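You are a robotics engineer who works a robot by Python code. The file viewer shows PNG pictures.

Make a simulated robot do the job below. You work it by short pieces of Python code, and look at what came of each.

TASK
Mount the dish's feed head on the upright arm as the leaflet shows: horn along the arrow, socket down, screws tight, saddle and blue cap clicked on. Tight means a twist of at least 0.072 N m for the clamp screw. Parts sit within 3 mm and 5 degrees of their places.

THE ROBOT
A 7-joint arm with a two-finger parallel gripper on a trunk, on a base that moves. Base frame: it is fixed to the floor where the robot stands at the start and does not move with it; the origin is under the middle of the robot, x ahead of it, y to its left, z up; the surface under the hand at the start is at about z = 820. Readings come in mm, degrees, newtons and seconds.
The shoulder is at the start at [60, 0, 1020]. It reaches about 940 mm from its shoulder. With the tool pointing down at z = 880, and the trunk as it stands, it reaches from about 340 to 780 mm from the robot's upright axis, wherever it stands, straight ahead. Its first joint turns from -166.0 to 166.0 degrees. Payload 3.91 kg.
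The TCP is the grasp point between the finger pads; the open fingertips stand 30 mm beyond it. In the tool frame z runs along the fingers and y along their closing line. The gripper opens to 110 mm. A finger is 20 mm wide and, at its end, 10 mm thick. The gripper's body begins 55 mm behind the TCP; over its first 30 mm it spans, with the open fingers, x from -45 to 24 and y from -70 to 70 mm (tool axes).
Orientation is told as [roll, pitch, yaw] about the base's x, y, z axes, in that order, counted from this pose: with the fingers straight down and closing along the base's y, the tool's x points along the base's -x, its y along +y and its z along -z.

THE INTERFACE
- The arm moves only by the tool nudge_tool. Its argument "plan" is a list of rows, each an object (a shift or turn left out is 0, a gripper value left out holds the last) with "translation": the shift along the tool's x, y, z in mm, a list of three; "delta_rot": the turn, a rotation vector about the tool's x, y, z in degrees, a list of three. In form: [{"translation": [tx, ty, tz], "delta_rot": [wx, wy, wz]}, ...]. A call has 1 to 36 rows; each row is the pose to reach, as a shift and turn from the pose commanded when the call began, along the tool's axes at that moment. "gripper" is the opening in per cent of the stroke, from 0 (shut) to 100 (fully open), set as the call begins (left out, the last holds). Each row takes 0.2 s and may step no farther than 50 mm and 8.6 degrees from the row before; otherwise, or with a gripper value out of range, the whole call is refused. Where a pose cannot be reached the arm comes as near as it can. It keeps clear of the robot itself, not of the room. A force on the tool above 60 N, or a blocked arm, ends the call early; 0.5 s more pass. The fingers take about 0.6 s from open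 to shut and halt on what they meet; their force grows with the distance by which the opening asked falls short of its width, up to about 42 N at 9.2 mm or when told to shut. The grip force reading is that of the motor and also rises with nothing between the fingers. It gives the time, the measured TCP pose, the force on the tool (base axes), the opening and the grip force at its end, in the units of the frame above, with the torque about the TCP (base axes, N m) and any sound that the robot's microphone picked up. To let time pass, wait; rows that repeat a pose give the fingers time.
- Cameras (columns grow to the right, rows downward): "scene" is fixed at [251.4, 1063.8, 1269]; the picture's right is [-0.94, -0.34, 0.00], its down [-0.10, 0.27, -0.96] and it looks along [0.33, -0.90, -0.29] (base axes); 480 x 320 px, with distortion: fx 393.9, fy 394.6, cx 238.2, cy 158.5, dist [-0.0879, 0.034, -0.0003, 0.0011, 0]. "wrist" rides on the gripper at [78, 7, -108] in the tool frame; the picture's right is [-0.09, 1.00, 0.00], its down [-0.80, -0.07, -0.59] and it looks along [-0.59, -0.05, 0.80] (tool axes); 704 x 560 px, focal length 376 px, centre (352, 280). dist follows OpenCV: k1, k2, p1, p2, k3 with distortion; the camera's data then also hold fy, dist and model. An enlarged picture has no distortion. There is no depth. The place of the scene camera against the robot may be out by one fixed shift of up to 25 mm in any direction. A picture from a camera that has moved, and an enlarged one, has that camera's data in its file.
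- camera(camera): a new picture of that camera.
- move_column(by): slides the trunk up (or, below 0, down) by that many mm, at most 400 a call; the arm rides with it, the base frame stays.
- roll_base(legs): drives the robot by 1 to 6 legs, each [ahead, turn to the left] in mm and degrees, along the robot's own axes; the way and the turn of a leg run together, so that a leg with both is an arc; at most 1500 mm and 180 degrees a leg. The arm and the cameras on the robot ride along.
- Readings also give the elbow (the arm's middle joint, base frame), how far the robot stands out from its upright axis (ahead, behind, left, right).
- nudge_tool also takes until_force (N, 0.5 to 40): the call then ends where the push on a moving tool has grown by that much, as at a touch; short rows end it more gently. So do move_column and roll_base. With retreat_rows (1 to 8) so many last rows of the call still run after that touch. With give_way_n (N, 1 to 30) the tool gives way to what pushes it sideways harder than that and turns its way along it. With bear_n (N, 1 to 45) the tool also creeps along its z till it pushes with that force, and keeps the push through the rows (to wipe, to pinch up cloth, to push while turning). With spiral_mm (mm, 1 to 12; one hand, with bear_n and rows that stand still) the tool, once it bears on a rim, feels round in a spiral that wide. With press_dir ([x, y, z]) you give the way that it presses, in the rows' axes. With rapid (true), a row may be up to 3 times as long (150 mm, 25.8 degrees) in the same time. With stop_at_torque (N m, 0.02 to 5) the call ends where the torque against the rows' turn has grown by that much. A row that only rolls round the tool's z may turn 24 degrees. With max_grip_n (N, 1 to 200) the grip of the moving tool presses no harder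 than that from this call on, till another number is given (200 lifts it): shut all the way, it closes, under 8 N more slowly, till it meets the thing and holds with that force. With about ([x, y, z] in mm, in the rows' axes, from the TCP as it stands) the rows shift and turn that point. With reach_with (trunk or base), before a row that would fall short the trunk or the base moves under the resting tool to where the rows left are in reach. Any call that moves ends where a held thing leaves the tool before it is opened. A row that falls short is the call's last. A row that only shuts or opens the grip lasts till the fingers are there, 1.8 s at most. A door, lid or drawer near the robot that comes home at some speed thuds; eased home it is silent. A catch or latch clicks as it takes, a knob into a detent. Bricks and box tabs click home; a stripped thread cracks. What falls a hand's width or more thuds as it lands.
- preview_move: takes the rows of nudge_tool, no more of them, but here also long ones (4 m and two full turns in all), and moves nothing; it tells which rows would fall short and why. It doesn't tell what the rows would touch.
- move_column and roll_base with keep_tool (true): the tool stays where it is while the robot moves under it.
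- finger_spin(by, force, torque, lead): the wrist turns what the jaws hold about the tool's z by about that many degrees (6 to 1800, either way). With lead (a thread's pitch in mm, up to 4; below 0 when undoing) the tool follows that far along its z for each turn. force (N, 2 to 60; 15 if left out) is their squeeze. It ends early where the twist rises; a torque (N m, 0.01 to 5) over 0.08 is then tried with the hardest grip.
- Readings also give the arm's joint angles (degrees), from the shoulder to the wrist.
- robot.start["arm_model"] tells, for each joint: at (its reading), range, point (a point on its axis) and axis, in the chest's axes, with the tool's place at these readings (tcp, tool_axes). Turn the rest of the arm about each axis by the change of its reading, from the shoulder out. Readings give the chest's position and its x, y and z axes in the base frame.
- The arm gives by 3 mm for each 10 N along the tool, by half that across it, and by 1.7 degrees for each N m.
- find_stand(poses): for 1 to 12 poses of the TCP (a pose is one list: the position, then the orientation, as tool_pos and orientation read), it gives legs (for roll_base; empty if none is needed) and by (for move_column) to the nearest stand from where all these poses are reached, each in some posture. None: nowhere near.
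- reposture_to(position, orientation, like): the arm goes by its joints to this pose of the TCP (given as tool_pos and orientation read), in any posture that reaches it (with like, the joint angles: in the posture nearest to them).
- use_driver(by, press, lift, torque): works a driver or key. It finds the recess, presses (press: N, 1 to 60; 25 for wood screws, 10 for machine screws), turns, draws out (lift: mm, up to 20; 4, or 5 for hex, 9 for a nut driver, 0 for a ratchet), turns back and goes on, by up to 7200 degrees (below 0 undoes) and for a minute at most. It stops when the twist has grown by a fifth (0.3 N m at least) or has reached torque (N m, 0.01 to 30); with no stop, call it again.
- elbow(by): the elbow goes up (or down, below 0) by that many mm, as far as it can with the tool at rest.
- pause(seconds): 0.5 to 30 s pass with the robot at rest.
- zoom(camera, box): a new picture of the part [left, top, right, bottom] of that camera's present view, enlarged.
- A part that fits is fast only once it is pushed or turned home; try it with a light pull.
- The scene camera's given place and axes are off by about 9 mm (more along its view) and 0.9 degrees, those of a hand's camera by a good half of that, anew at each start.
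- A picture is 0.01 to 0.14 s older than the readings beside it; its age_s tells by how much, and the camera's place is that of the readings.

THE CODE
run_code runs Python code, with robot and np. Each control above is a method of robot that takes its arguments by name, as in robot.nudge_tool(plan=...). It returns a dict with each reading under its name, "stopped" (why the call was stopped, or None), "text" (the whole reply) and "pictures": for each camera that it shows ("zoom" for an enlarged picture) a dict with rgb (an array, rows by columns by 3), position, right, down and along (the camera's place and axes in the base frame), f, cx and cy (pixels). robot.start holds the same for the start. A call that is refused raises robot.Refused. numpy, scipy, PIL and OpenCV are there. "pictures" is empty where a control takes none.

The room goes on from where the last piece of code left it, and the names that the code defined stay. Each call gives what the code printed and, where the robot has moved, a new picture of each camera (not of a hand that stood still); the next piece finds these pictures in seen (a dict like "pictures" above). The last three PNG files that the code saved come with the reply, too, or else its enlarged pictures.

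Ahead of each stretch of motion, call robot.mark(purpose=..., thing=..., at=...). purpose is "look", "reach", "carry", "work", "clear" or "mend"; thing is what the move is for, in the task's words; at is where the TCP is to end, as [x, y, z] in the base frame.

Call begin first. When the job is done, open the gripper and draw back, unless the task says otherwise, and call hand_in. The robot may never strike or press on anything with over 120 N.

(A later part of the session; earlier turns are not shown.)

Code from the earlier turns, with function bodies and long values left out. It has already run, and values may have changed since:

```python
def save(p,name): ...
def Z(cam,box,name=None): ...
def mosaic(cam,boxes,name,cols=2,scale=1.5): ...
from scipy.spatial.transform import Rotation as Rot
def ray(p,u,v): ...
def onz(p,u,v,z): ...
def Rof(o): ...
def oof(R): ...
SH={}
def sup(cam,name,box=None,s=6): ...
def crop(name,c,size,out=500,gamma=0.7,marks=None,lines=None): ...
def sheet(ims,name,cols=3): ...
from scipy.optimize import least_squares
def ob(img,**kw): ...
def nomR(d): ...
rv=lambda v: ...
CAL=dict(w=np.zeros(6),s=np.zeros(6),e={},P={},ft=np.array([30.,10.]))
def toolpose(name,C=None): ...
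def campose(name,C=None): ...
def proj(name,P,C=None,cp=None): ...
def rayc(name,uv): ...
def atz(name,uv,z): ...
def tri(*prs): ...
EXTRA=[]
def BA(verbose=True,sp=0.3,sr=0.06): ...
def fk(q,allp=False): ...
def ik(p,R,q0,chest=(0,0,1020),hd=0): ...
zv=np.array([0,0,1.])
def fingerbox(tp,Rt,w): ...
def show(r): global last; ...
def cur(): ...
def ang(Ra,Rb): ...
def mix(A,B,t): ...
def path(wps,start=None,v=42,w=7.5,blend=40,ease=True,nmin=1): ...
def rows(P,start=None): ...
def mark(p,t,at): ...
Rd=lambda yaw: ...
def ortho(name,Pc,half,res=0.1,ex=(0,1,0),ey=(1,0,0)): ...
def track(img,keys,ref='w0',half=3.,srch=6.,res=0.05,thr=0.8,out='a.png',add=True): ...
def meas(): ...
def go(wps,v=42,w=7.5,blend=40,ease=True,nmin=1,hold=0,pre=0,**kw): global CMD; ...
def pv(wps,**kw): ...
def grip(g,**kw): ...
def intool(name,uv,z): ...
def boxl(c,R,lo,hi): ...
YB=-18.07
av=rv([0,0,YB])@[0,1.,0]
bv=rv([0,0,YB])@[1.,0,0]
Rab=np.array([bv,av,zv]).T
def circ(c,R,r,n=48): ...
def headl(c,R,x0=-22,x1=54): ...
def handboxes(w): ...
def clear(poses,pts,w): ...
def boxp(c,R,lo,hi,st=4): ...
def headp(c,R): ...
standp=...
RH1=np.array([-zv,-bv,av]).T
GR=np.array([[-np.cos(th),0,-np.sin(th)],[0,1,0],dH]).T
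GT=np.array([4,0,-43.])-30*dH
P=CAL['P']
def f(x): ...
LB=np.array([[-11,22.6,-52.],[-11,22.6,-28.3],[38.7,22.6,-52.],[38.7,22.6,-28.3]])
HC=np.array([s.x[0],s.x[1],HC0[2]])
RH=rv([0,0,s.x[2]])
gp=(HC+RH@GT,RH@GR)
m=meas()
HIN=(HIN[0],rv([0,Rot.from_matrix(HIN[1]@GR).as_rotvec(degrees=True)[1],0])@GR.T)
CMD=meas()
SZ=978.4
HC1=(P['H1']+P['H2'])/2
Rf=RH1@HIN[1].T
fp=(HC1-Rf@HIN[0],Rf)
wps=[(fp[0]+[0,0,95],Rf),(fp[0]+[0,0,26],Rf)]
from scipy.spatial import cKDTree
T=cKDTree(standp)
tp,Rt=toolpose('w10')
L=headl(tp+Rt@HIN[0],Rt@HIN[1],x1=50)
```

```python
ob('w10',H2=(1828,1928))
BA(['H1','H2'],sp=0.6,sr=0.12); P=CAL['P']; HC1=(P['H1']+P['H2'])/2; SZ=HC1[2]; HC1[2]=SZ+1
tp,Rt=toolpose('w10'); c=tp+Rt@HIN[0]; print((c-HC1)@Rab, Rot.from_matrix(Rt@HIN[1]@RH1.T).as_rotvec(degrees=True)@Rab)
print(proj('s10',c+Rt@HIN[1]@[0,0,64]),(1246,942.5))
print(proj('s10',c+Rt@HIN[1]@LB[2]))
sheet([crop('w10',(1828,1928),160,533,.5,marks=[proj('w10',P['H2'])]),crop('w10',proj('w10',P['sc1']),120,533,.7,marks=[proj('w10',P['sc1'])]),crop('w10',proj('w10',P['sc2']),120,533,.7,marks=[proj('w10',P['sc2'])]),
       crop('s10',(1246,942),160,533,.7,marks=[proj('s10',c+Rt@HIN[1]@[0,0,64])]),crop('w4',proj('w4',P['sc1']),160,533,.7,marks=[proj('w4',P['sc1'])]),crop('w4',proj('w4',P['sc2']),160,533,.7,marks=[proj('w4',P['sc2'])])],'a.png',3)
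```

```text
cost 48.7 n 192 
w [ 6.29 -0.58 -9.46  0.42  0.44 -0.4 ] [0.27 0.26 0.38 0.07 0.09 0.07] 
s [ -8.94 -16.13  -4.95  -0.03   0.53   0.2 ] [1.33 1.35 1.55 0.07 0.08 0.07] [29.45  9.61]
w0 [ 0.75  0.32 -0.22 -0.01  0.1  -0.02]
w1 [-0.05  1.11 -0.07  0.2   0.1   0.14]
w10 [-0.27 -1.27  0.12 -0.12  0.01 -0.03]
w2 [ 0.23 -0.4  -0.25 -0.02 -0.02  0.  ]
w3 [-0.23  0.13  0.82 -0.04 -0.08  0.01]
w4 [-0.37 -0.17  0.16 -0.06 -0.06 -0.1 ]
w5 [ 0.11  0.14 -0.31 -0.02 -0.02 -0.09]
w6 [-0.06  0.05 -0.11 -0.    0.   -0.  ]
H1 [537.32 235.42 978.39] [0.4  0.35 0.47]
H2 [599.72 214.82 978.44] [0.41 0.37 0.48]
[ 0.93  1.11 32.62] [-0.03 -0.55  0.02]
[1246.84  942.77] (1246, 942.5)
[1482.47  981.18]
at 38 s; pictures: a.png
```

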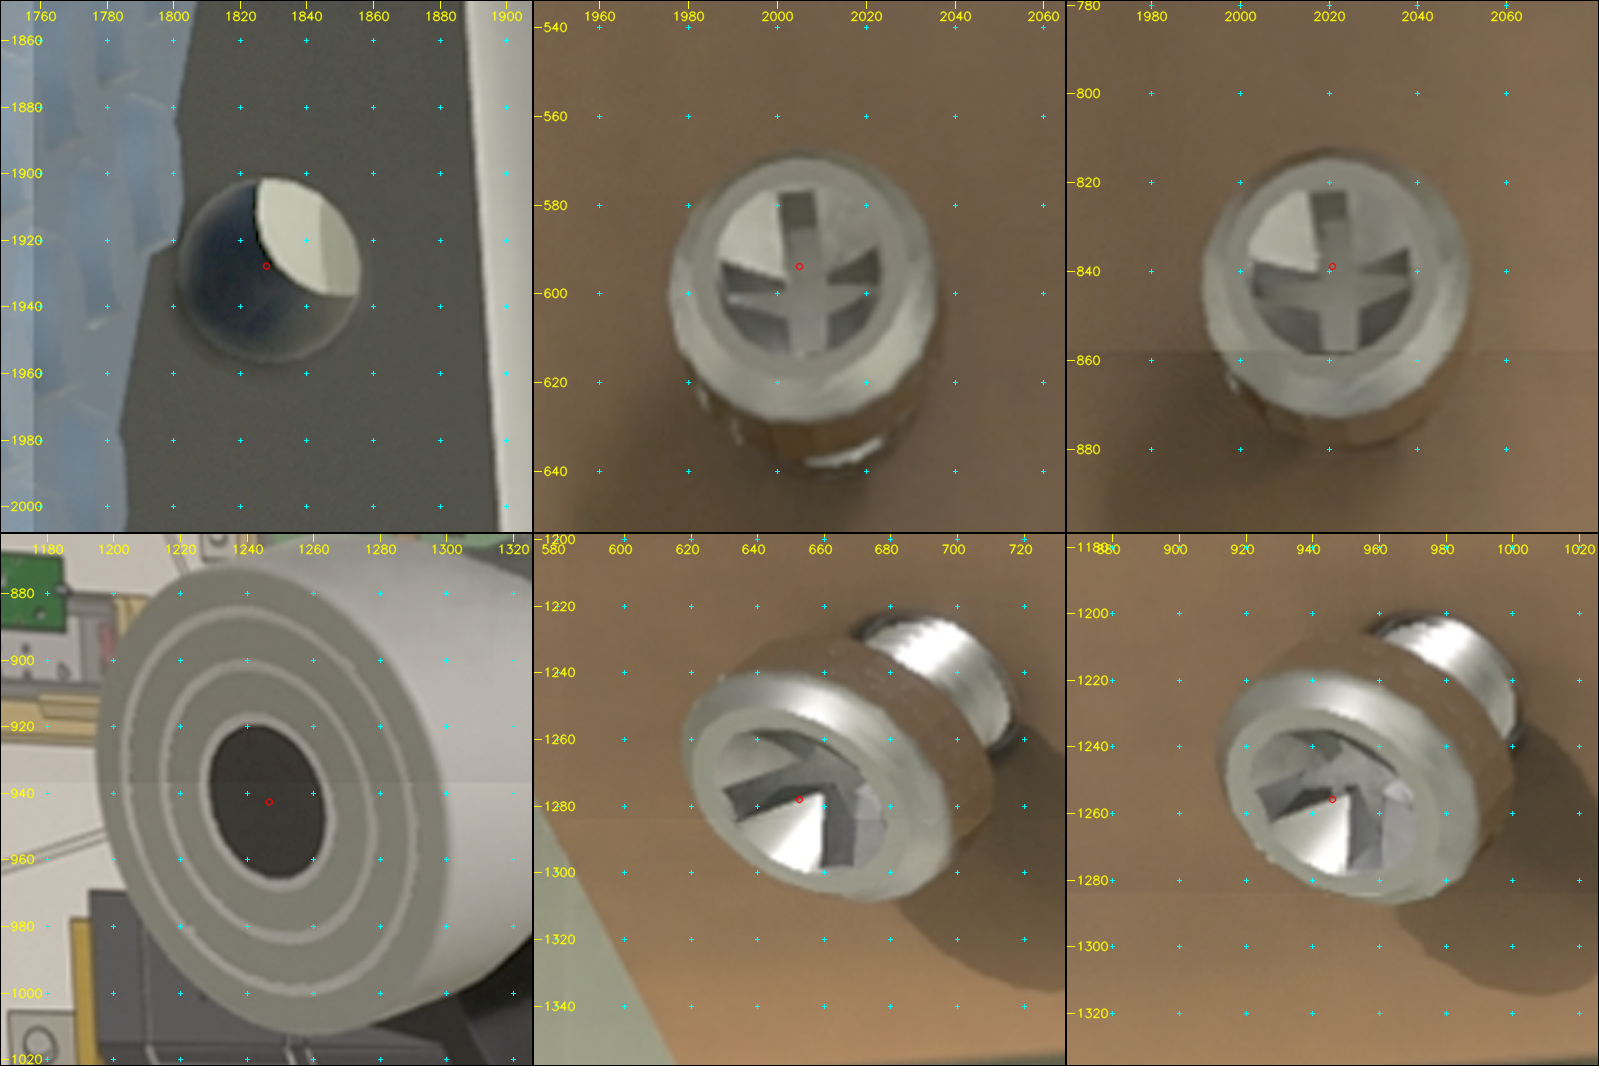

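```python
ob('w10',sc1=(2005,595.3),sc2=(2020.4,840.2)); ob('w4',sc1=(653.5,1279),sc2=(946.3,1257.3))
CMD=toolpose('w10'); fp=(HC1-Rf@HIN[0],Rf)
mark('carry','feed head',fp[0])
go([(fp[0]+[0,0,20],Rf),(fp[0]+[0,0,-3],Rf)],v=6,blend=5,until_force=3)
sup('wrist','w11',[0,0,704,380]); sup('scene','s11',[190,130,270,210]); SH['s11']['same']='w11'
CAL['e']['w11']=CAL['e']['w10'].copy()
tp,Rt=toolpose('w11'); L=headl(HC1,RH1,x1=50); print((tp+Rt@HIN[0]-HC1)@Rab, Rot.from_matrix(Rt@HIN[1]@RH1.T).as_rotvec(degrees=True)@Rab)
sheet([crop('s11',(1360,1000),400,800,.7,lines=[proj('s11',l) for l in L],marks=[proj('s11',HC1+64*av)]),crop('w11',(2112,1450),1300,800,.7,lines=[proj('w11',l) for l in L])],'a.png',2)
```

```text
rows 8
t: 40.7
tool_pos: [561.1, 203.0, 1001.7]
orientation: [0.5, 33.8, 72.3]
force: [-0.3, -0.2, -1.4]
ft_torque: [-0.03, -0.01, -0.01]
width: 43.6
grip_force: 41.9
joint angles: [-53.5, 48.2, -44.7, 69.3, 3.8, 92.6, -58.2]
elbow: [257.8, 229.7, 1233.6]
joints allow a turn about the tool's z of: [260.0, -130.0]
robot x, y, heading: [1.6, -2.3, 0.2]
chest position: [-0.3, 1.0, 998.3]
stopped in row 8: the force on the tool changed by as much as was asked; the commanded pose now lies on the row's line, as far along as the tool got
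aim [560.87 201.66 999.3 ] [-0.   33.91 71.93] meas [ 560.4   204.38 1001.64] [ 0.4  33.78 72.28]
[-1.77  1.62 -0.56] [0.01 0.27 0.11]
at 41 s; pictures: scene, wrist, a.png
```

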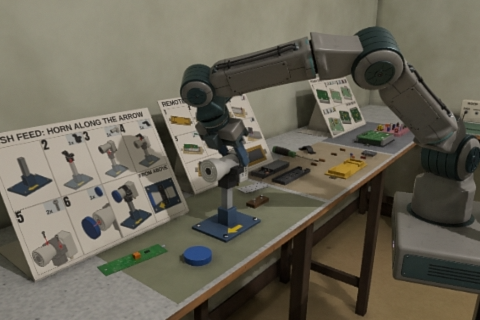

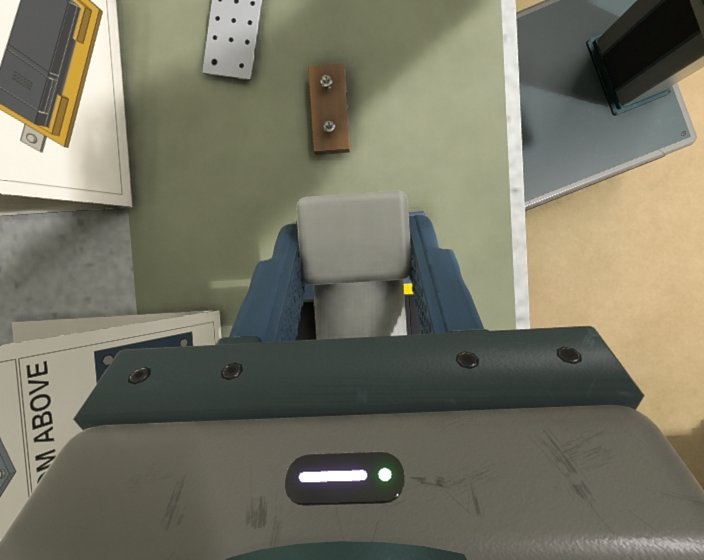

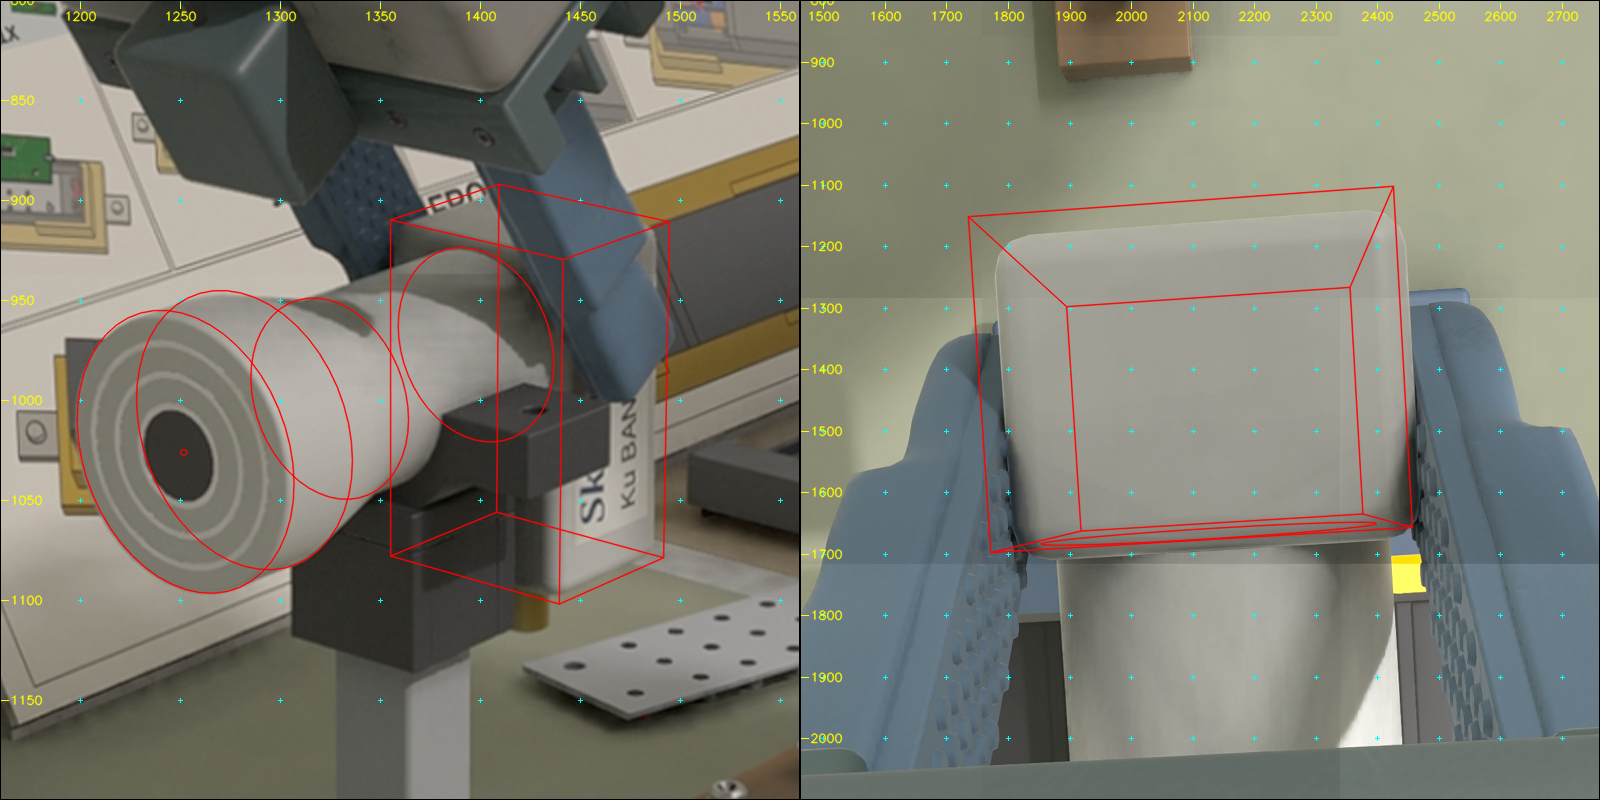

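```python
track('w11',['k3','k4','k5','sc1','sc2'],ref='w10',half=4,srch=4,out='b.png')
BA(['H1','H2','sc1','sc2'],sp=0.6,sr=0.12); P=CAL['P']; HC1=(P['H1']+P['H2'])/2; SZ=HC1[2]; HC1[2]=SZ+1
tp,Rt=toolpose('w11'); print((tp+Rt@HIN[0]-HC1)@Rab, Rot.from_matrix(Rt@HIN[1]@RH1.T).as_rotvec(degrees=True)@Rab)
for uv in [(1850,1810),(2460,1778)]: print((atz('w11',uv,SZ)-HC1)@Rab)
def onplane(name,uv,p0,n):
    o,v=rayc(name,uv); return o+v*((p0-o)@n)/(v@n)
print((onplane('s11',(1249,1027.5),HC1,bv)-HC1)@Rab)
```

```text
k3 1.0 [-1.55  0.6 ] [1450.02  394.37]
k4 1.0 [-1.6   0.65] [1285.6   373.33]
k5 1.0 [-1.55  0.65] [1289.62  225.73]
sc1 0.96 [-1.55  0.45] [1957.03  481.  ]
sc2 0.98 [-1.6  0.4] [1974.12  753.01]
cost 53.8 n 210 
w [ 6.22 -0.64 -9.5   0.42  0.49 -0.43] [0.25 0.26 0.36 0.07 0.08 0.07] 
s [ -9.41 -16.15  -4.52  -0.02   0.57   0.23] [1.3  1.34 1.45 0.07 0.07 0.07] [29.53  9.62]
w0 [ 0.86  0.33 -0.26  0.01  0.08 -0.01]
w1 [-0.08  1.27 -0.08  0.21  0.1   0.15]
w10 [-0.41 -1.06  0.05 -0.07  0.05  0.01]
w11 [ 0.77 -1.31  0.13 -0.12 -0.06  0.  ]
w2 [ 0.14 -0.29 -0.2  -0.02 -0.01  0.01]
w3 [-0.37  0.33  0.79 -0.05 -0.08  0.01]
w4 [-0.59  0.07  0.12 -0.06 -0.06 -0.1 ]
w5 [-0.01  0.3  -0.28 -0.01 -0.03 -0.09]
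w6 [-0.1   0.12 -0.16  0.    0.   -0.  ]
H1 [537.07 235.63 978.35] [0.39 0.34 0.45]
H2 [599.48 215.05 978.35] [0.4  0.35 0.46]
sc1 [532.5   50.18 839.59] [0.33 0.33 0.44]
sc2 [543.61  84.32 839.6 ] [0.33 0.32 0.44]
[-0.46  1.78 -0.48] [0.03 0.2  0.14]
[ 22.65 -12.84  -1.  ]
[-22.79 -12.67  -1.  ]
[ 0.   65.57 -0.08]
at 41 s; pictures: b.png
```

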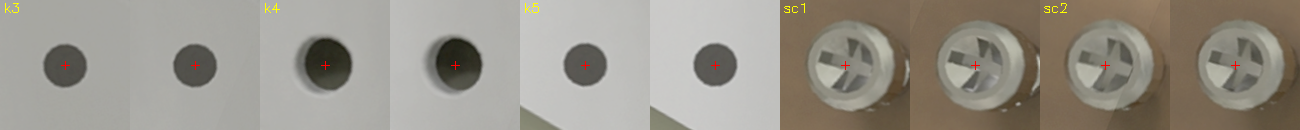

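```python
m0=meas()
go([(CMD[0]-1.9*av+0.3*bv-0.5*zv,CMD[1])],nmin=2,ease=False,hold=1)
print((meas()[0]-m0[0])@Rab)
```

```text
rows 3
t: 41.4
tool_pos: [560.0, 201.7, 1000.4]
orientation: [0.4, 33.7, 72.2]
force: [1.6, 1.2, -0.8]
ft_torque: [0.0, -0.09, -0.03]
width: 43.6
grip_force: 41.6
joint angles: [-53.6, 47.9, -44.7, 69.9, 3.8, 92.1, -58.2]
elbow: [260.1, 226.4, 1233.5]
joints allow a turn about the tool's z of: [260.0, -130.0]
robot x, y, heading: [1.6, -2.3, 0.2]
chest position: [-0.2, 1.1, 998.4]
aim [ 560.09  202.48 1001.14] [ 0.4  33.78 72.28] meas [ 560.26  202.12 1001.12] [ 0.3  33.76 72.16]
[ 0.57 -2.19 -0.52]
at 41 s; pictures: scene, wrist
```

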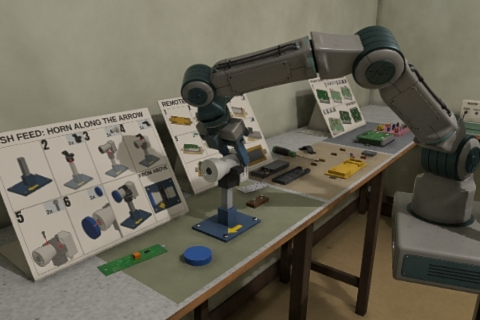

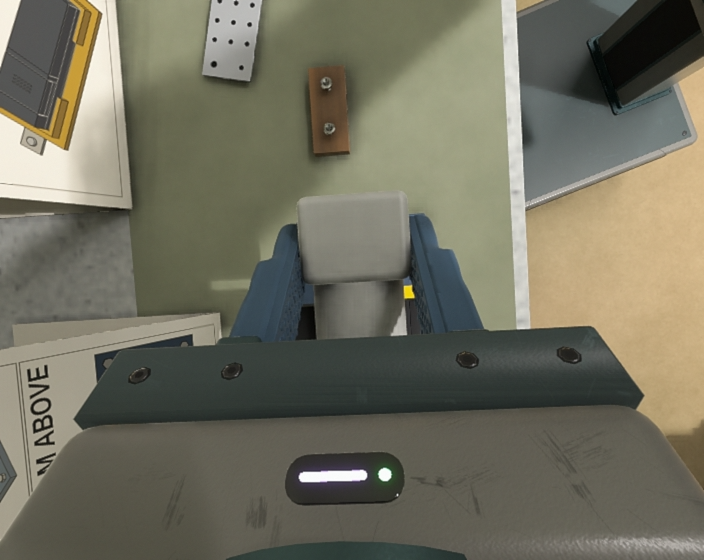

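```python
mark('clear','feed head',CMD[0]-CMD[1][:,2]*30+[0,0,50])
grip(92)
sup('wrist','w12',[200,150,520,360]); sup('scene','s12',[190,130,270,210]); CAL['e']['w12']=CAL['e']['w11'].copy()
L=headl(HC1-[0,0,.5],RH1,x1=50)
sheet([crop('s12',(1360,1000),400,800,.7,lines=[proj('s12',l) for l in L],marks=[proj('s12',HC1+64*av)]),crop('w12',(2112,1550),1100,800,.7,lines=[proj('w12',l) for l in L],marks=[proj('w12',P[k]) for k in('H1','H2')])],'a.png',2)
for k in ('ch1','ch2','cA','cB','cC','cD','tip'): print(k,P[k])
```

```text
t: 42.2
tool_pos: [560.4, 199.2, 1000.9]
orientation: [0.9, 34.0, 72.3]
force: [0.2, -0.3, 0.7]
mean force: [0.36, 0.09, 0.05]
ft_torque: [0.0, 0.0, 0.01]
width: 101.1
grip_force: 0.1
joint angles: [-53.4, 48.1, -44.6, 69.7, 3.7, 92.6, -58.4]
elbow: [258.2, 224.9, 1237.5]
joints allow a turn about the tool's z of: [260.0, -130.0]
robot x, y, heading: [1.6, -2.3, 0.2]
chest position: [-0.3, 1.0, 998.4]
ch1 [ 481.25 -490.5   827.23]
ch2 [ 530.75 -533.    827.21]
cA [ 466.79 -494.22  827.21]
cB [ 483.06 -475.22  827.21]
cC [ 545.77 -528.92  827.21]
cD [ 529.16 -547.99  827.21]
tip [ 437.19 -376.49  826.2 ]
at 42 s; pictures: scene, wrist, a.png
```

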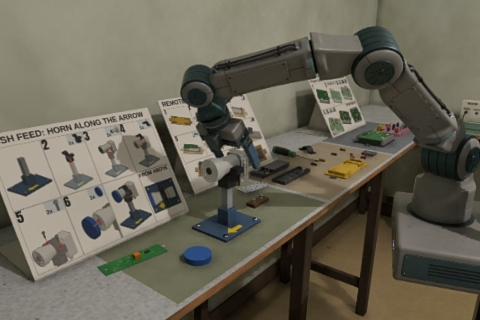

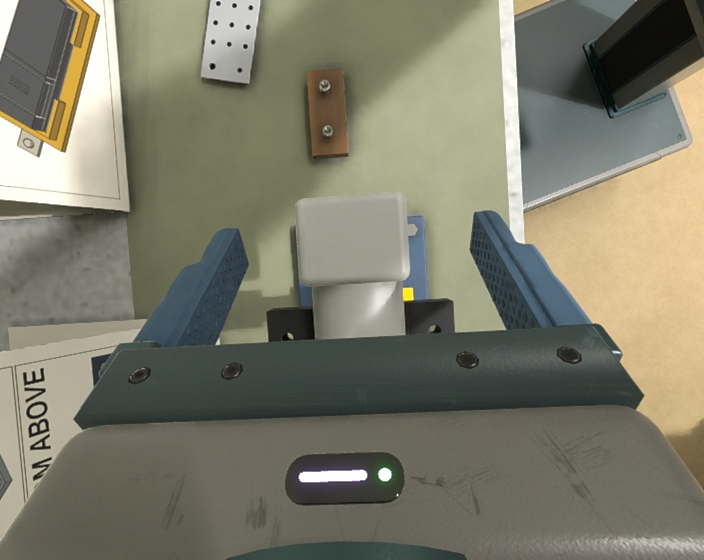

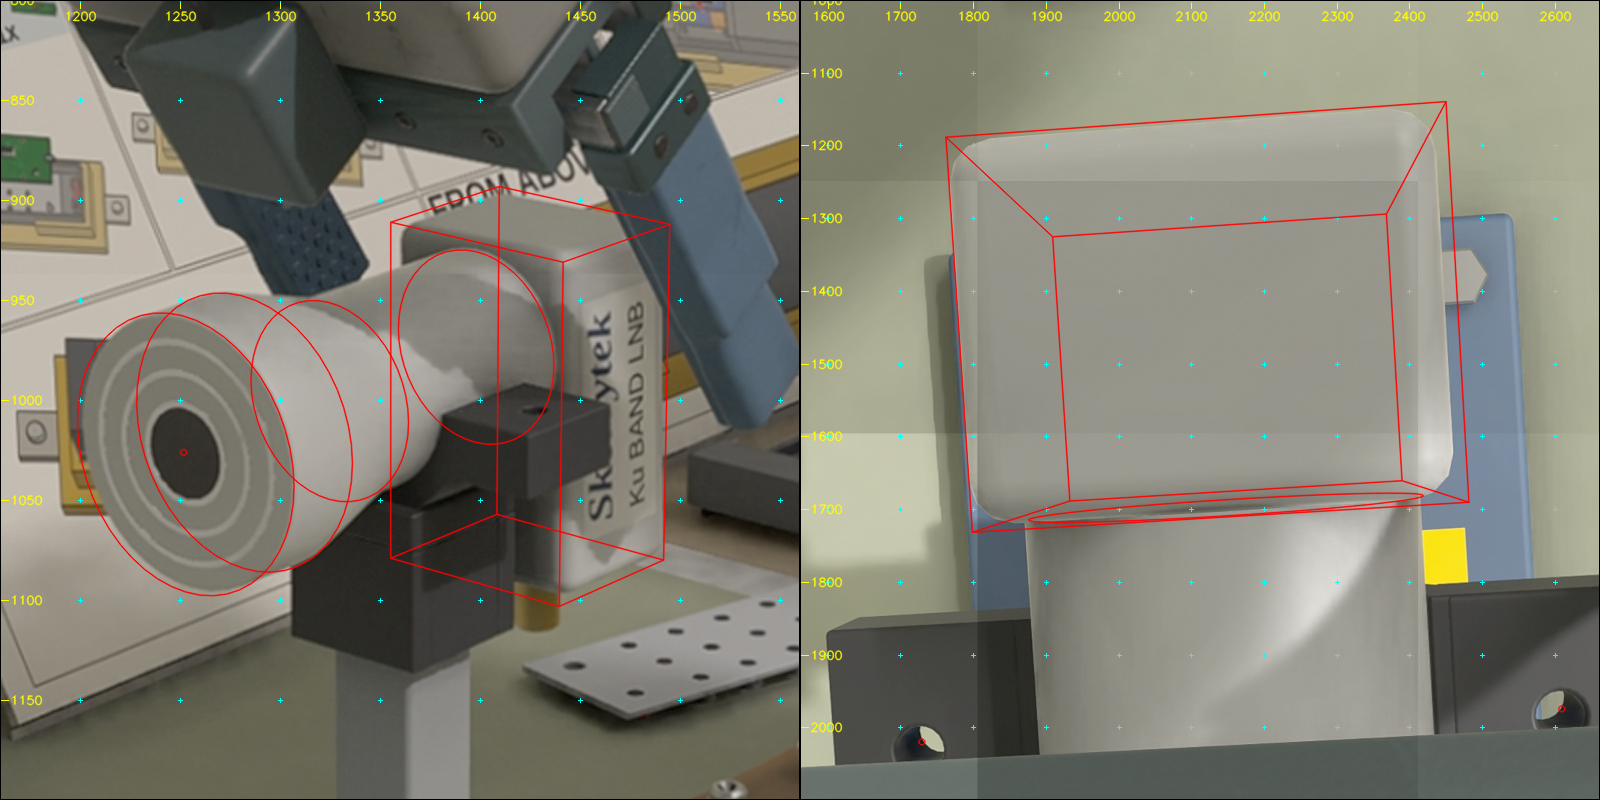

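```python
CC=(P['ch1']+P['ch2'])/2; dd=P['ch2']-P['ch1']; cyaw=np.degrees(np.arctan2(dd[1],dd[0])); print(CC,cyaw)
CMD=mix(CMD,meas(),.5)
hov=(np.array([CC[0],CC[1],900.]),Rd(cyaw+90))
wps=[(CMD[0]+[0,0,85]+8*av,CMD[1]),(np.array([CC[0],CC[1]+30,975.]),Rd(cyaw+90)),hov]
print(clear(path(wps,CMD,v=6,blend=45),headp(HC1,RH1),101)); pv(wps,blend=45,v=47)
mark('reach','clamp',[CC[0],CC[1],851.5])
go(wps,blend=45,v=47)
sup('wrist','w13',[0,0,704,380]); sup('scene','s13',[270,120,340,175]); SH['s13']['same']='w13'
sheet([crop('w13',proj('w13',CC),1100,1100,.5,marks=[proj('w13',P[k]) for k in ('ch1','ch2','cA','cB','cC','cD')])],'a.png',1)
```

```text
[ 506.   -511.75  827.22] -40.65693278823038
[ 18.16  51.75  99.91 111.22  27.55  27.77  29.2   29.21]
20 every row is in reach
rows 20
t: 46.8
tool_pos: [503.8, -513.1, 897.2]
orientation: [0.3, 0.0, 49.3]
force: [0.2, 0.0, 0.4]
ft_torque: [-0.01, 0.0, 0.02]
width: 101.1
grip_force: 0.0
joint angles: [34.2, 60.6, -37.0, 52.6, 32.8, 75.6, -113.1]
elbow: [332.1, -211.3, 1159.1]
joints allow a turn about the tool's z of: [290.0, -70.0]
robot x, y, heading: [1.6, -2.3, 0.2]
chest position: [-0.3, 0.9, 998.7]
aim [ 506.   -511.75  900.  ] [ 0.    0.   49.34] meas [ 504.6  -513.06  896.4 ] [ 0.33 -0.1  49.24]
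at 47 s; pictures: scene, wrist, a.png
```

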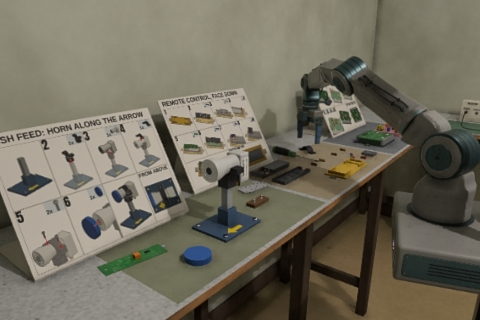

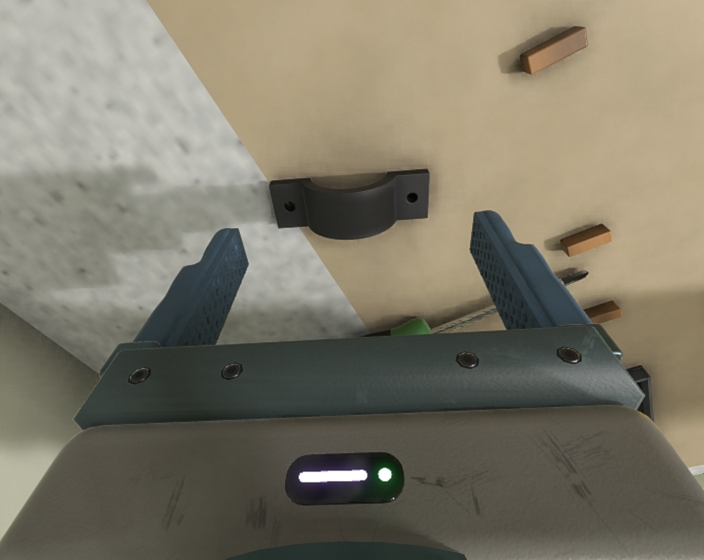

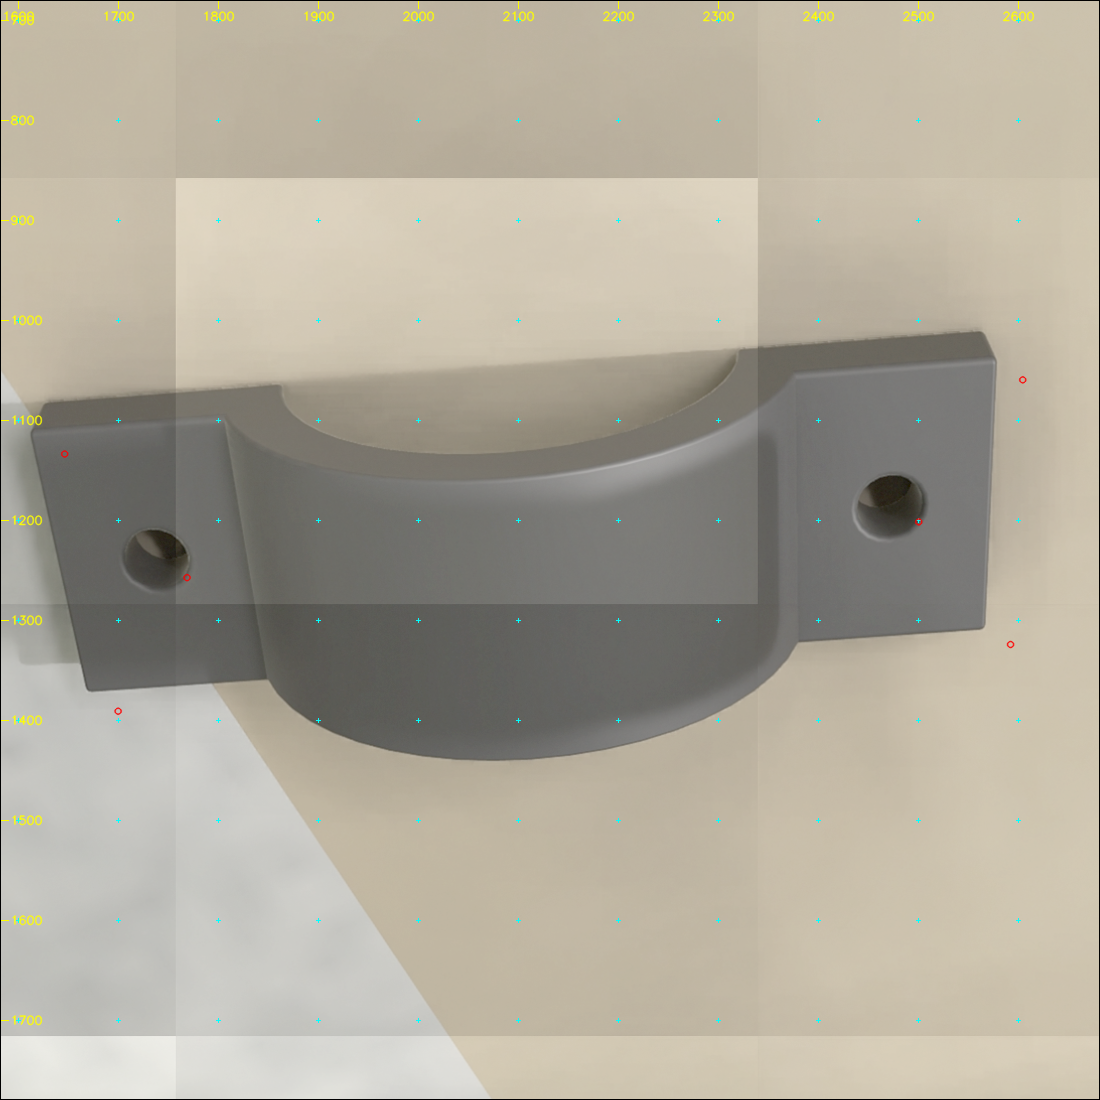

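```python
ob('w13',ch1=(2472,1186.5),ch2=(1738.5,1239.5),cA=(2579,1039),cB=(2567,1309),cC=(1668,1372),cD=(1611,1112))
ob('w12',H1=(2609,1980))
def crefine(): pass
EXTRA[:]=[lambda C:(np.linalg.norm(C['P']['ch1']-C['P']['ch2'])-np.linalg.norm(C['P']['sh1']-C['P']['sh2']))/0.08,
          lambda C:(np.linalg.norm(C['P']['H1']-C['P']['H2'])-np.linalg.norm(C['P']['sh1']-C['P']['sh2']))/0.08]
BA(['ch1','ch2','cA','cB','cC','cD','tip','H1','H2','m1'],sp=0.6,sr=0.12); P=CAL['P']
CC=(P['ch1']+P['ch2'])/2; dd=P['cC']+P['cD']-P['cA']-P['cB']; cyaw=np.degrees(np.arctan2(dd[1],dd[0])); print(CC,cyaw,np.linalg.norm(dd)/2,np.linalg.norm(P['ch1']-P['ch2']))
n=rv([0,0,cyaw])@[0,1,0]
print(onplane('w13',(2565,1011),P['cA'],n),onplane('w13',(1626,1083),P['cD'],n),onplane('w13',(2050,1133),P['cD'],n),onplane('w13',(2050,1161),P['cD'],n))
print(toolpose('w13')[0],oof(toolpose('w13')[1]))
tp,Rt=toolpose('w13'); c=proj('s13',tp+Rt@[0,0,40])
sheet([crop('s13',c,220,800,0.5,lines=[proj('s13',l) for l in fingerbox(tp,Rt,101)]),crop('w13',(3000,1800),1300,800,.7,marks=[proj('w13',P['tip'])])],'a.png',2)
```

```text
cost 65.2 n 226 
w [ 6.32 -0.64 -9.8   0.43  0.49 -0.46] [0.25 0.24 0.35 0.06 0.08 0.06] 
s [-10.97 -14.93  -3.12   0.03   0.55   0.29] [1.04 1.18 1.16 0.05 0.07 0.05] [29.34  9.63]
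w0 [ 0.57  0.47  0.33 -0.03  0.06 -0.02]
w1 [-0.08  0.96 -0.23  0.23  0.13  0.14]
w10 [-0.47 -0.93  0.06 -0.07  0.03  0.03]
w11 [ 0.77 -1.16  0.17 -0.12 -0.07  0.01]
w12 [ 0.46 -1.49 -0.26 -0.02 -0.01  0.  ]
w13 [-0.16  0.68  0.16  0.01 -0.01  0.06]
w2 [ 0.11 -0.51 -0.39 -0.04 -0.02  0.02]
w3 [-0.36  0.56  0.75 -0.04 -0.09  0.03]
w4 [-0.63  0.3   0.05 -0.04 -0.09 -0.08]
w5 [ 0.04  0.36 -0.21  0.01 -0.02 -0.08]
w6 [-0.15  0.07 -0.34  0.01  0.   -0.  ]
res w0 pA [-0.25  2.19]
ch1 [ 482.09 -492.21  826.27] [0.48 0.56 0.59]
ch2 [ 531.89 -535.16  826.21] [0.52 0.59 0.59]
cA [ 467.19 -496.06  826.23] [0.47 0.56 0.59]
cB [ 483.76 -476.84  826.27] [0.47 0.56 0.59]
cC [ 546.93 -531.26  826.2 ] [0.54 0.59 0.59]
cD [ 530.3  -550.55  826.19] [0.53 0.6  0.6 ]
tip [ 437.56 -377.61  825.62] [0.46 0.57 0.67]
H1 [536.95 235.87 978.56] [0.33 0.34 0.44]
H2 [599.47 215.31 978.55] [0.34 0.34 0.45]
m1 [351.48 -29.73 819.85] [0.3  0.33 0.42]
[ 506.99 -513.68  826.24] -40.775314086230665 83.37860915292313 65.75230880825384
[ 467.23 -496.09  819.33] [ 530.21 -550.47  819.48] [ 501.13 -525.4   838.04] [ 501.03 -525.31  843.73]
[ 504.78 -512.36  896.23] [ 0.34 -0.16 49.27]
at 47 s; pictures: a.png
```

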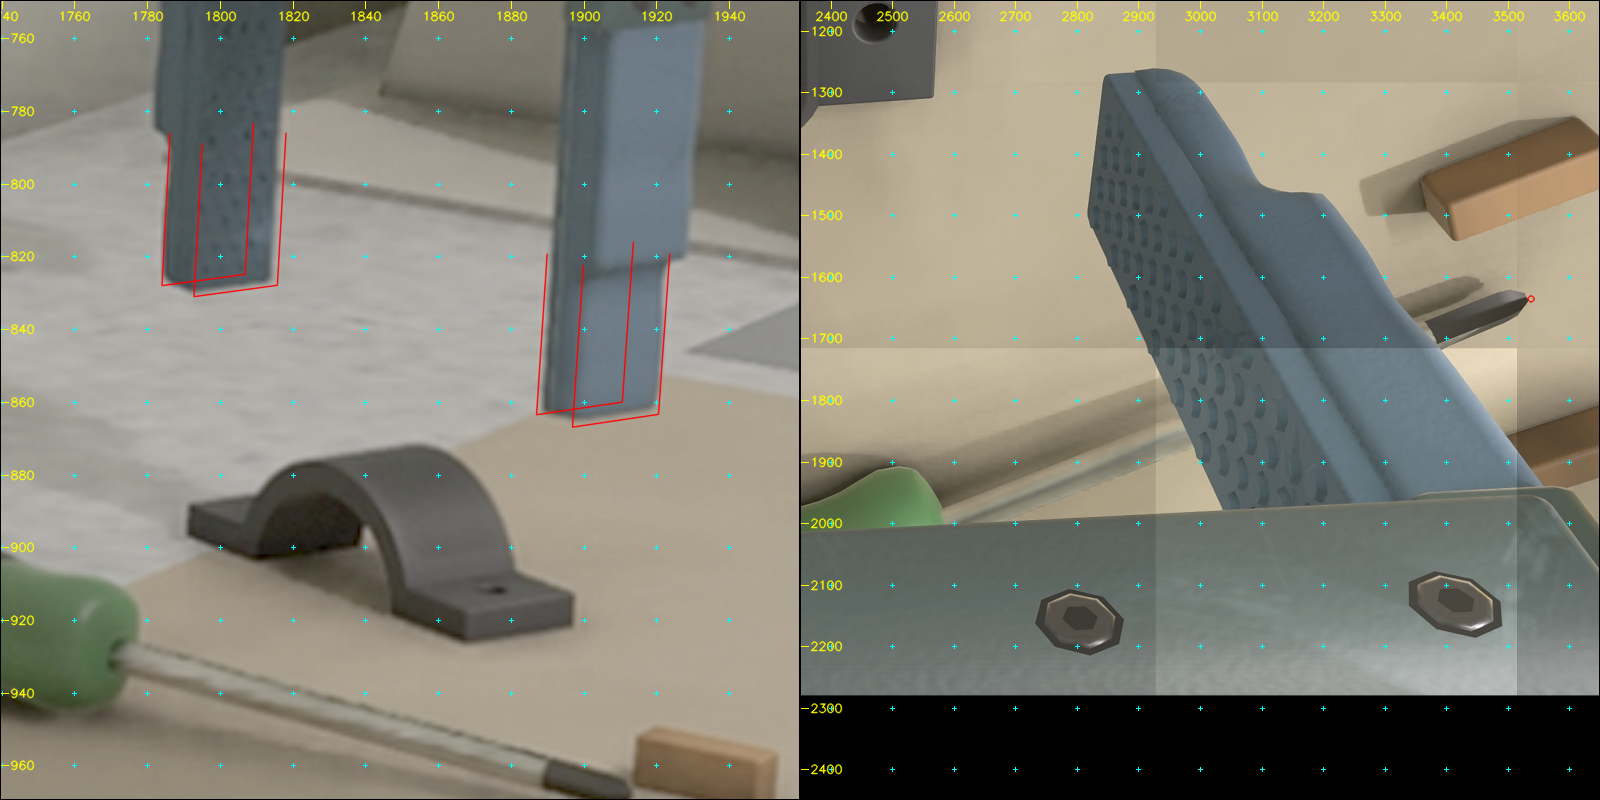

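```python
CMD=toolpose('w13'); g=(np.array([CC[0],CC[1],851.2]),Rd(cyaw+90))
mark('reach','clamp',g[0])
go([g],v=16,gripper=86)
sup('wrist','w14',[200,150,520,300]); CAL['e']['w14']=CAL['e']['w13'].copy()
sheet([crop('w14',proj('w14',CC),1400,1400,.5,marks=[proj('w14',P[k]) for k in ('ch1','ch2','cA','cB','cC','cD')])[350:1050]],'a.png',1); print(proj('w14',CC))
tp,Rt=toolpose('w14'); print([Rt.T@(P[k]-tp) for k in ('ch1','ch2')])
```

```text
rows 5
t: 48.0
tool_pos: [508.3, -514.2, 853.7]
orientation: [0.1, 0.1, 49.3]
force: [0.2, 0.4, -0.2]
ft_torque: [0.02, 0.0, 0.01]
width: 94.5
grip_force: 0.1
joint angles: [34.1, 63.4, -35.5, 54.1, 33.2, 70.8, -113.3]
elbow: [340.6, -219.0, 1143.9]
joints allow a turn about the tool's z of: [290.0, -80.0]
robot x, y, heading: [1.6, -2.3, 0.2]
chest position: [-0.2, 0.5, 998.7]
aim [ 506.99 -513.68  851.2 ] [ 0.    0.   49.22] meas [ 508.39 -514.64  852.66] [-0.07  0.14 49.33]
[2154.1  1452.53]
[array([ 0.31, 34.23, 26.01]), array([  0.52, -31.53,  26.24])]
at 48 s; pictures: scene, wrist, a.png
```

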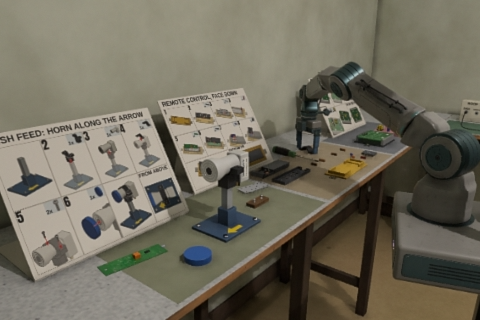

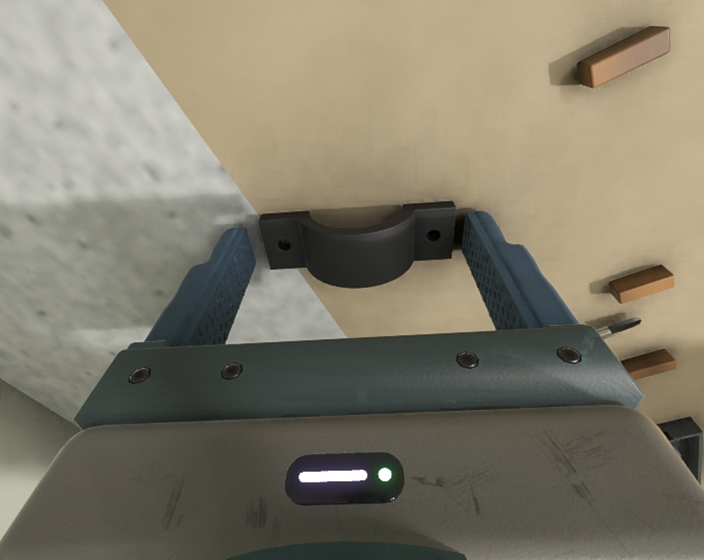

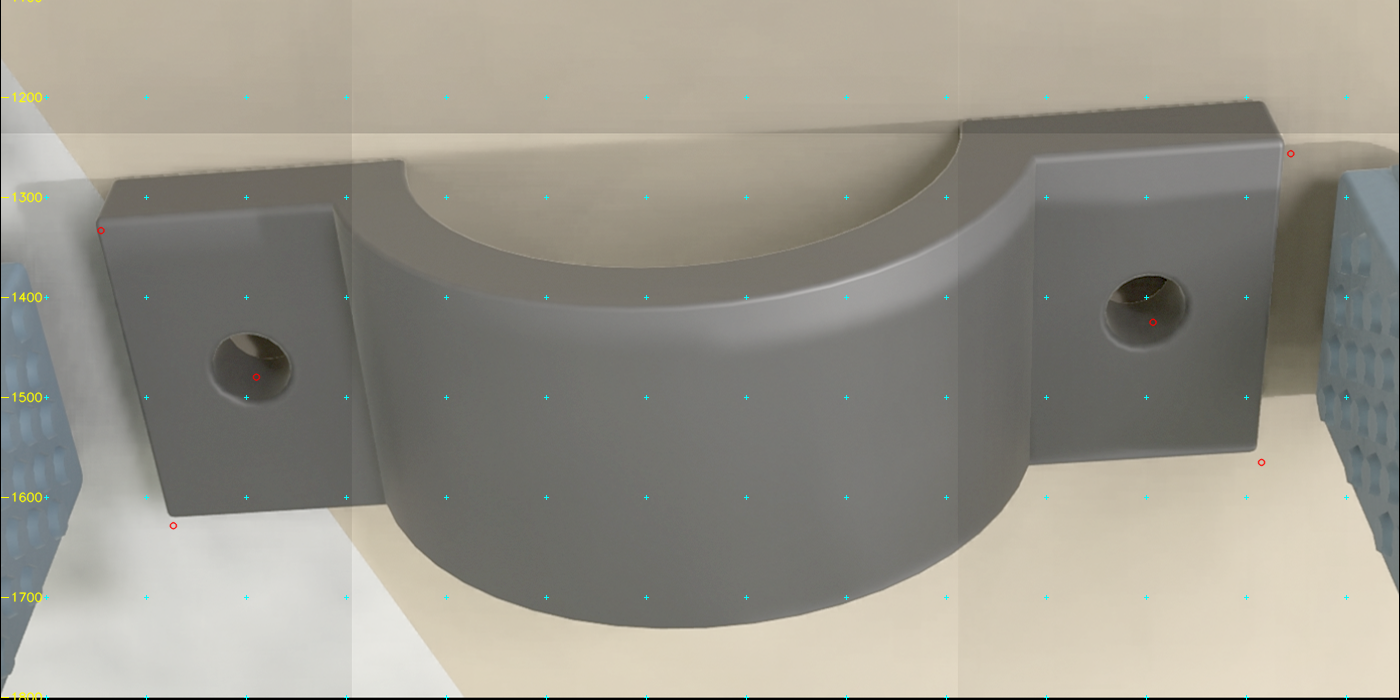

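```python
def pnp(name,X,uv,x0,flat=False):
    tp,Rt=toolpose(name)
    def f(x):
        r=(proj(name,tp+(x[:3]+np.array(X)@rv(x[3:]).T)@Rt.T)-np.array(uv)).ravel()
        return np.concatenate([r,x[3:5]*(5 if flat else 0.1)])
    s=least_squares(f,x0); print('pnp',s.x,'res',np.abs(s.fun).max().round(1)); return s.x
CLX=[(0,32.88,0),(0,-32.88,0),(12.7,41.7,0),(-12.7,41.7,0),(-12.7,-41.7,0),(12.7,-41.7,0)]
x=pnp('w14',CLX,[(2600,1415),(1706,1471),(2739,1245),(2711,1554),(1623,1620),(1550,1325)],[0,0,26,0,0,0])
dz=float(np.clip(x[2]-24.8,0,2.2))
go([(CMD[0]+CMD[1]@[x[0]*.7,x[1]*.7,dz],CMD[1])],ease=False,gripper=0,max_grip_n=25,hold=4)
sup('wrist','w15',[200,150,520,300])
sheet([crop('w15',(2150,1450),1400,1400,.5)[350:1050]],'a.png',1)
```

```text
pnp [ 0.89  0.97 26.7  -0.14 -0.15  0.08] res 0.9
rows 5
t: 49.1
tool_pos: [506.7, -515.1, 851.8]
orientation: [0.0, 0.1, 49.5]
force: [-0.1, 0.7, 0.2]
mean force: [-0.06, -0.1, 0.68]
ft_torque: [0.02, 0.02, -0.01]
width: 83.3
grip_force: 25.2
joint angles: [34.3, 63.4, -35.4, 54.4, 33.2, 70.5, -113.5]
elbow: [342.0, -214.1, 1142.7]
joints allow a turn about the tool's z of: [290.0, -80.0]
robot x, y, heading: [1.6, -2.3, 0.2]
chest position: [-0.3, 0.7, 998.7]
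aim [ 506.07 -513.71  849.3 ] [ 0.    0.   49.22] meas [ 506.36 -514.62  851.85] [-0.1   0.06 49.44]
at 49 s; pictures: scene, wrist, a.png
```

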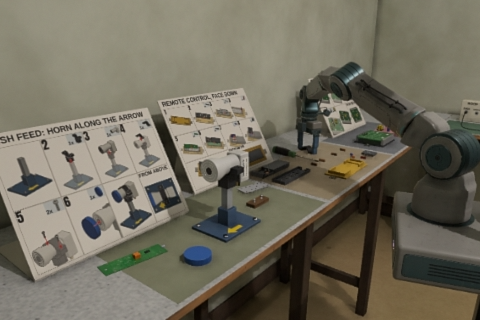

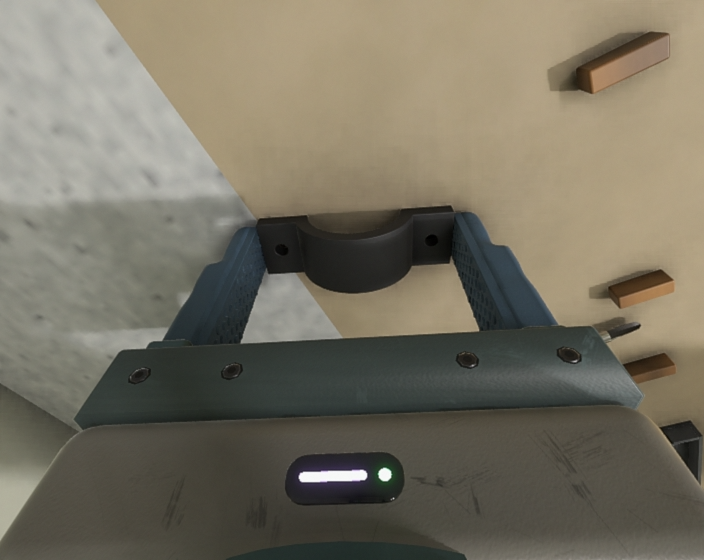

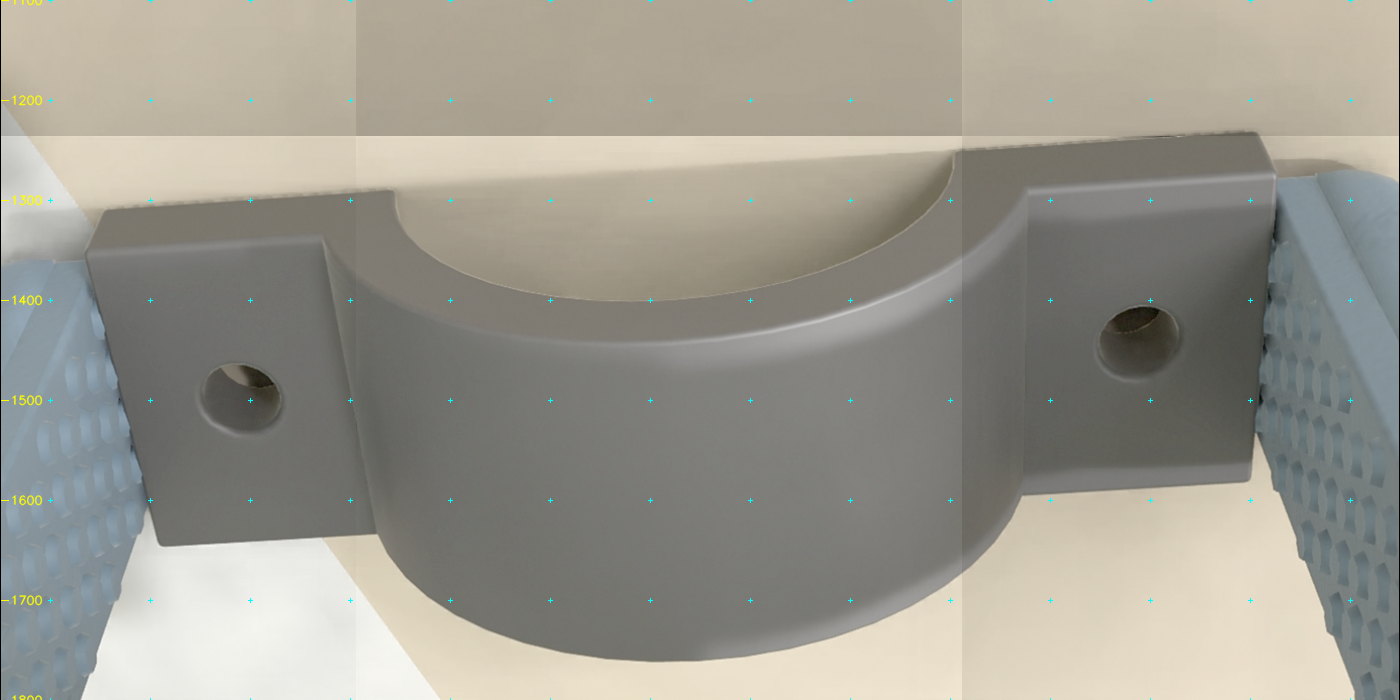

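```python
CIN=pnp('w15',CLX,[(2589,1443.5),(1691,1499),(2728,1273),(2701,1581),(1609,1647),(1535,1354)],[0,0,26,0,0,0])
HC1=(P['H1']+P['H2'])/2; SZ=HC1[2]; HC1[2]=SZ+0.7
CMD=mix(CMD,meas(),.5)
Rc=Rd(YB+90); cf=np.array([HC1[0],HC1[1],SZ+1.5+6.6])-Rc@CIN[:3]; print(cf)
wps=[(CMD[0]+[0,15,130],CMD[1]),(cf+[0,0,75],Rc),(cf+[0,0,27],Rc)]
pv(wps,blend=40,v=47)
mark('carry','clamp',cf)
go(wps,blend=40,v=47)
sup('wrist','w16',[150,0,560,330]); sup('scene','s16',[190,130,270,210]); SH['s16']['same']='w16'
sheet([crop('w16',(2150,1350),1400,1400,.5,marks=[proj('w16',P[k]) for k in('H1','H2')])[300:1100]],'a.png',1)
track('w16',['sc1','sc2'],ref='w10',half=4,srch=4,out='b.png',thr=0.6)
track('w16',['aT','aW1','aE1','bA','bB'],ref='w3',half=4,srch=4,out='c.png',thr=0.95) if False else None
```

```text
pnp [-0.35 -0.06 24.92 -0.14 -0.13  0.04] res 1.1
[ 568.05  225.28 1011.57]
21 every row is in reach
rows 21
t: 53.7
tool_pos: [570.0, 225.5, 1037.1]
orientation: [-0.2, 0.2, 71.6]
force: [0.3, -1.2, -0.3]
ft_torque: [0.03, -0.02, -0.01]
width: 83.3
grip_force: 24.7
joint angles: [-44.7, 31.2, -31.6, 80.0, 16.2, 73.3, -59.5]
elbow: [233.7, 141.8, 1308.5]
joints allow a turn about the tool's z of: [260.0, -120.0]
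robot x, y, heading: [1.6, -2.3, 0.2]
chest position: [-0.4, 0.9, 998.3]
aim [ 568.05  225.28 1038.57] [ 0.    0.   71.93] meas [ 570.48  225.12 1037.54] [-0.23  0.22 71.54]
at 54 s; pictures: scene, wrist, a.png
```

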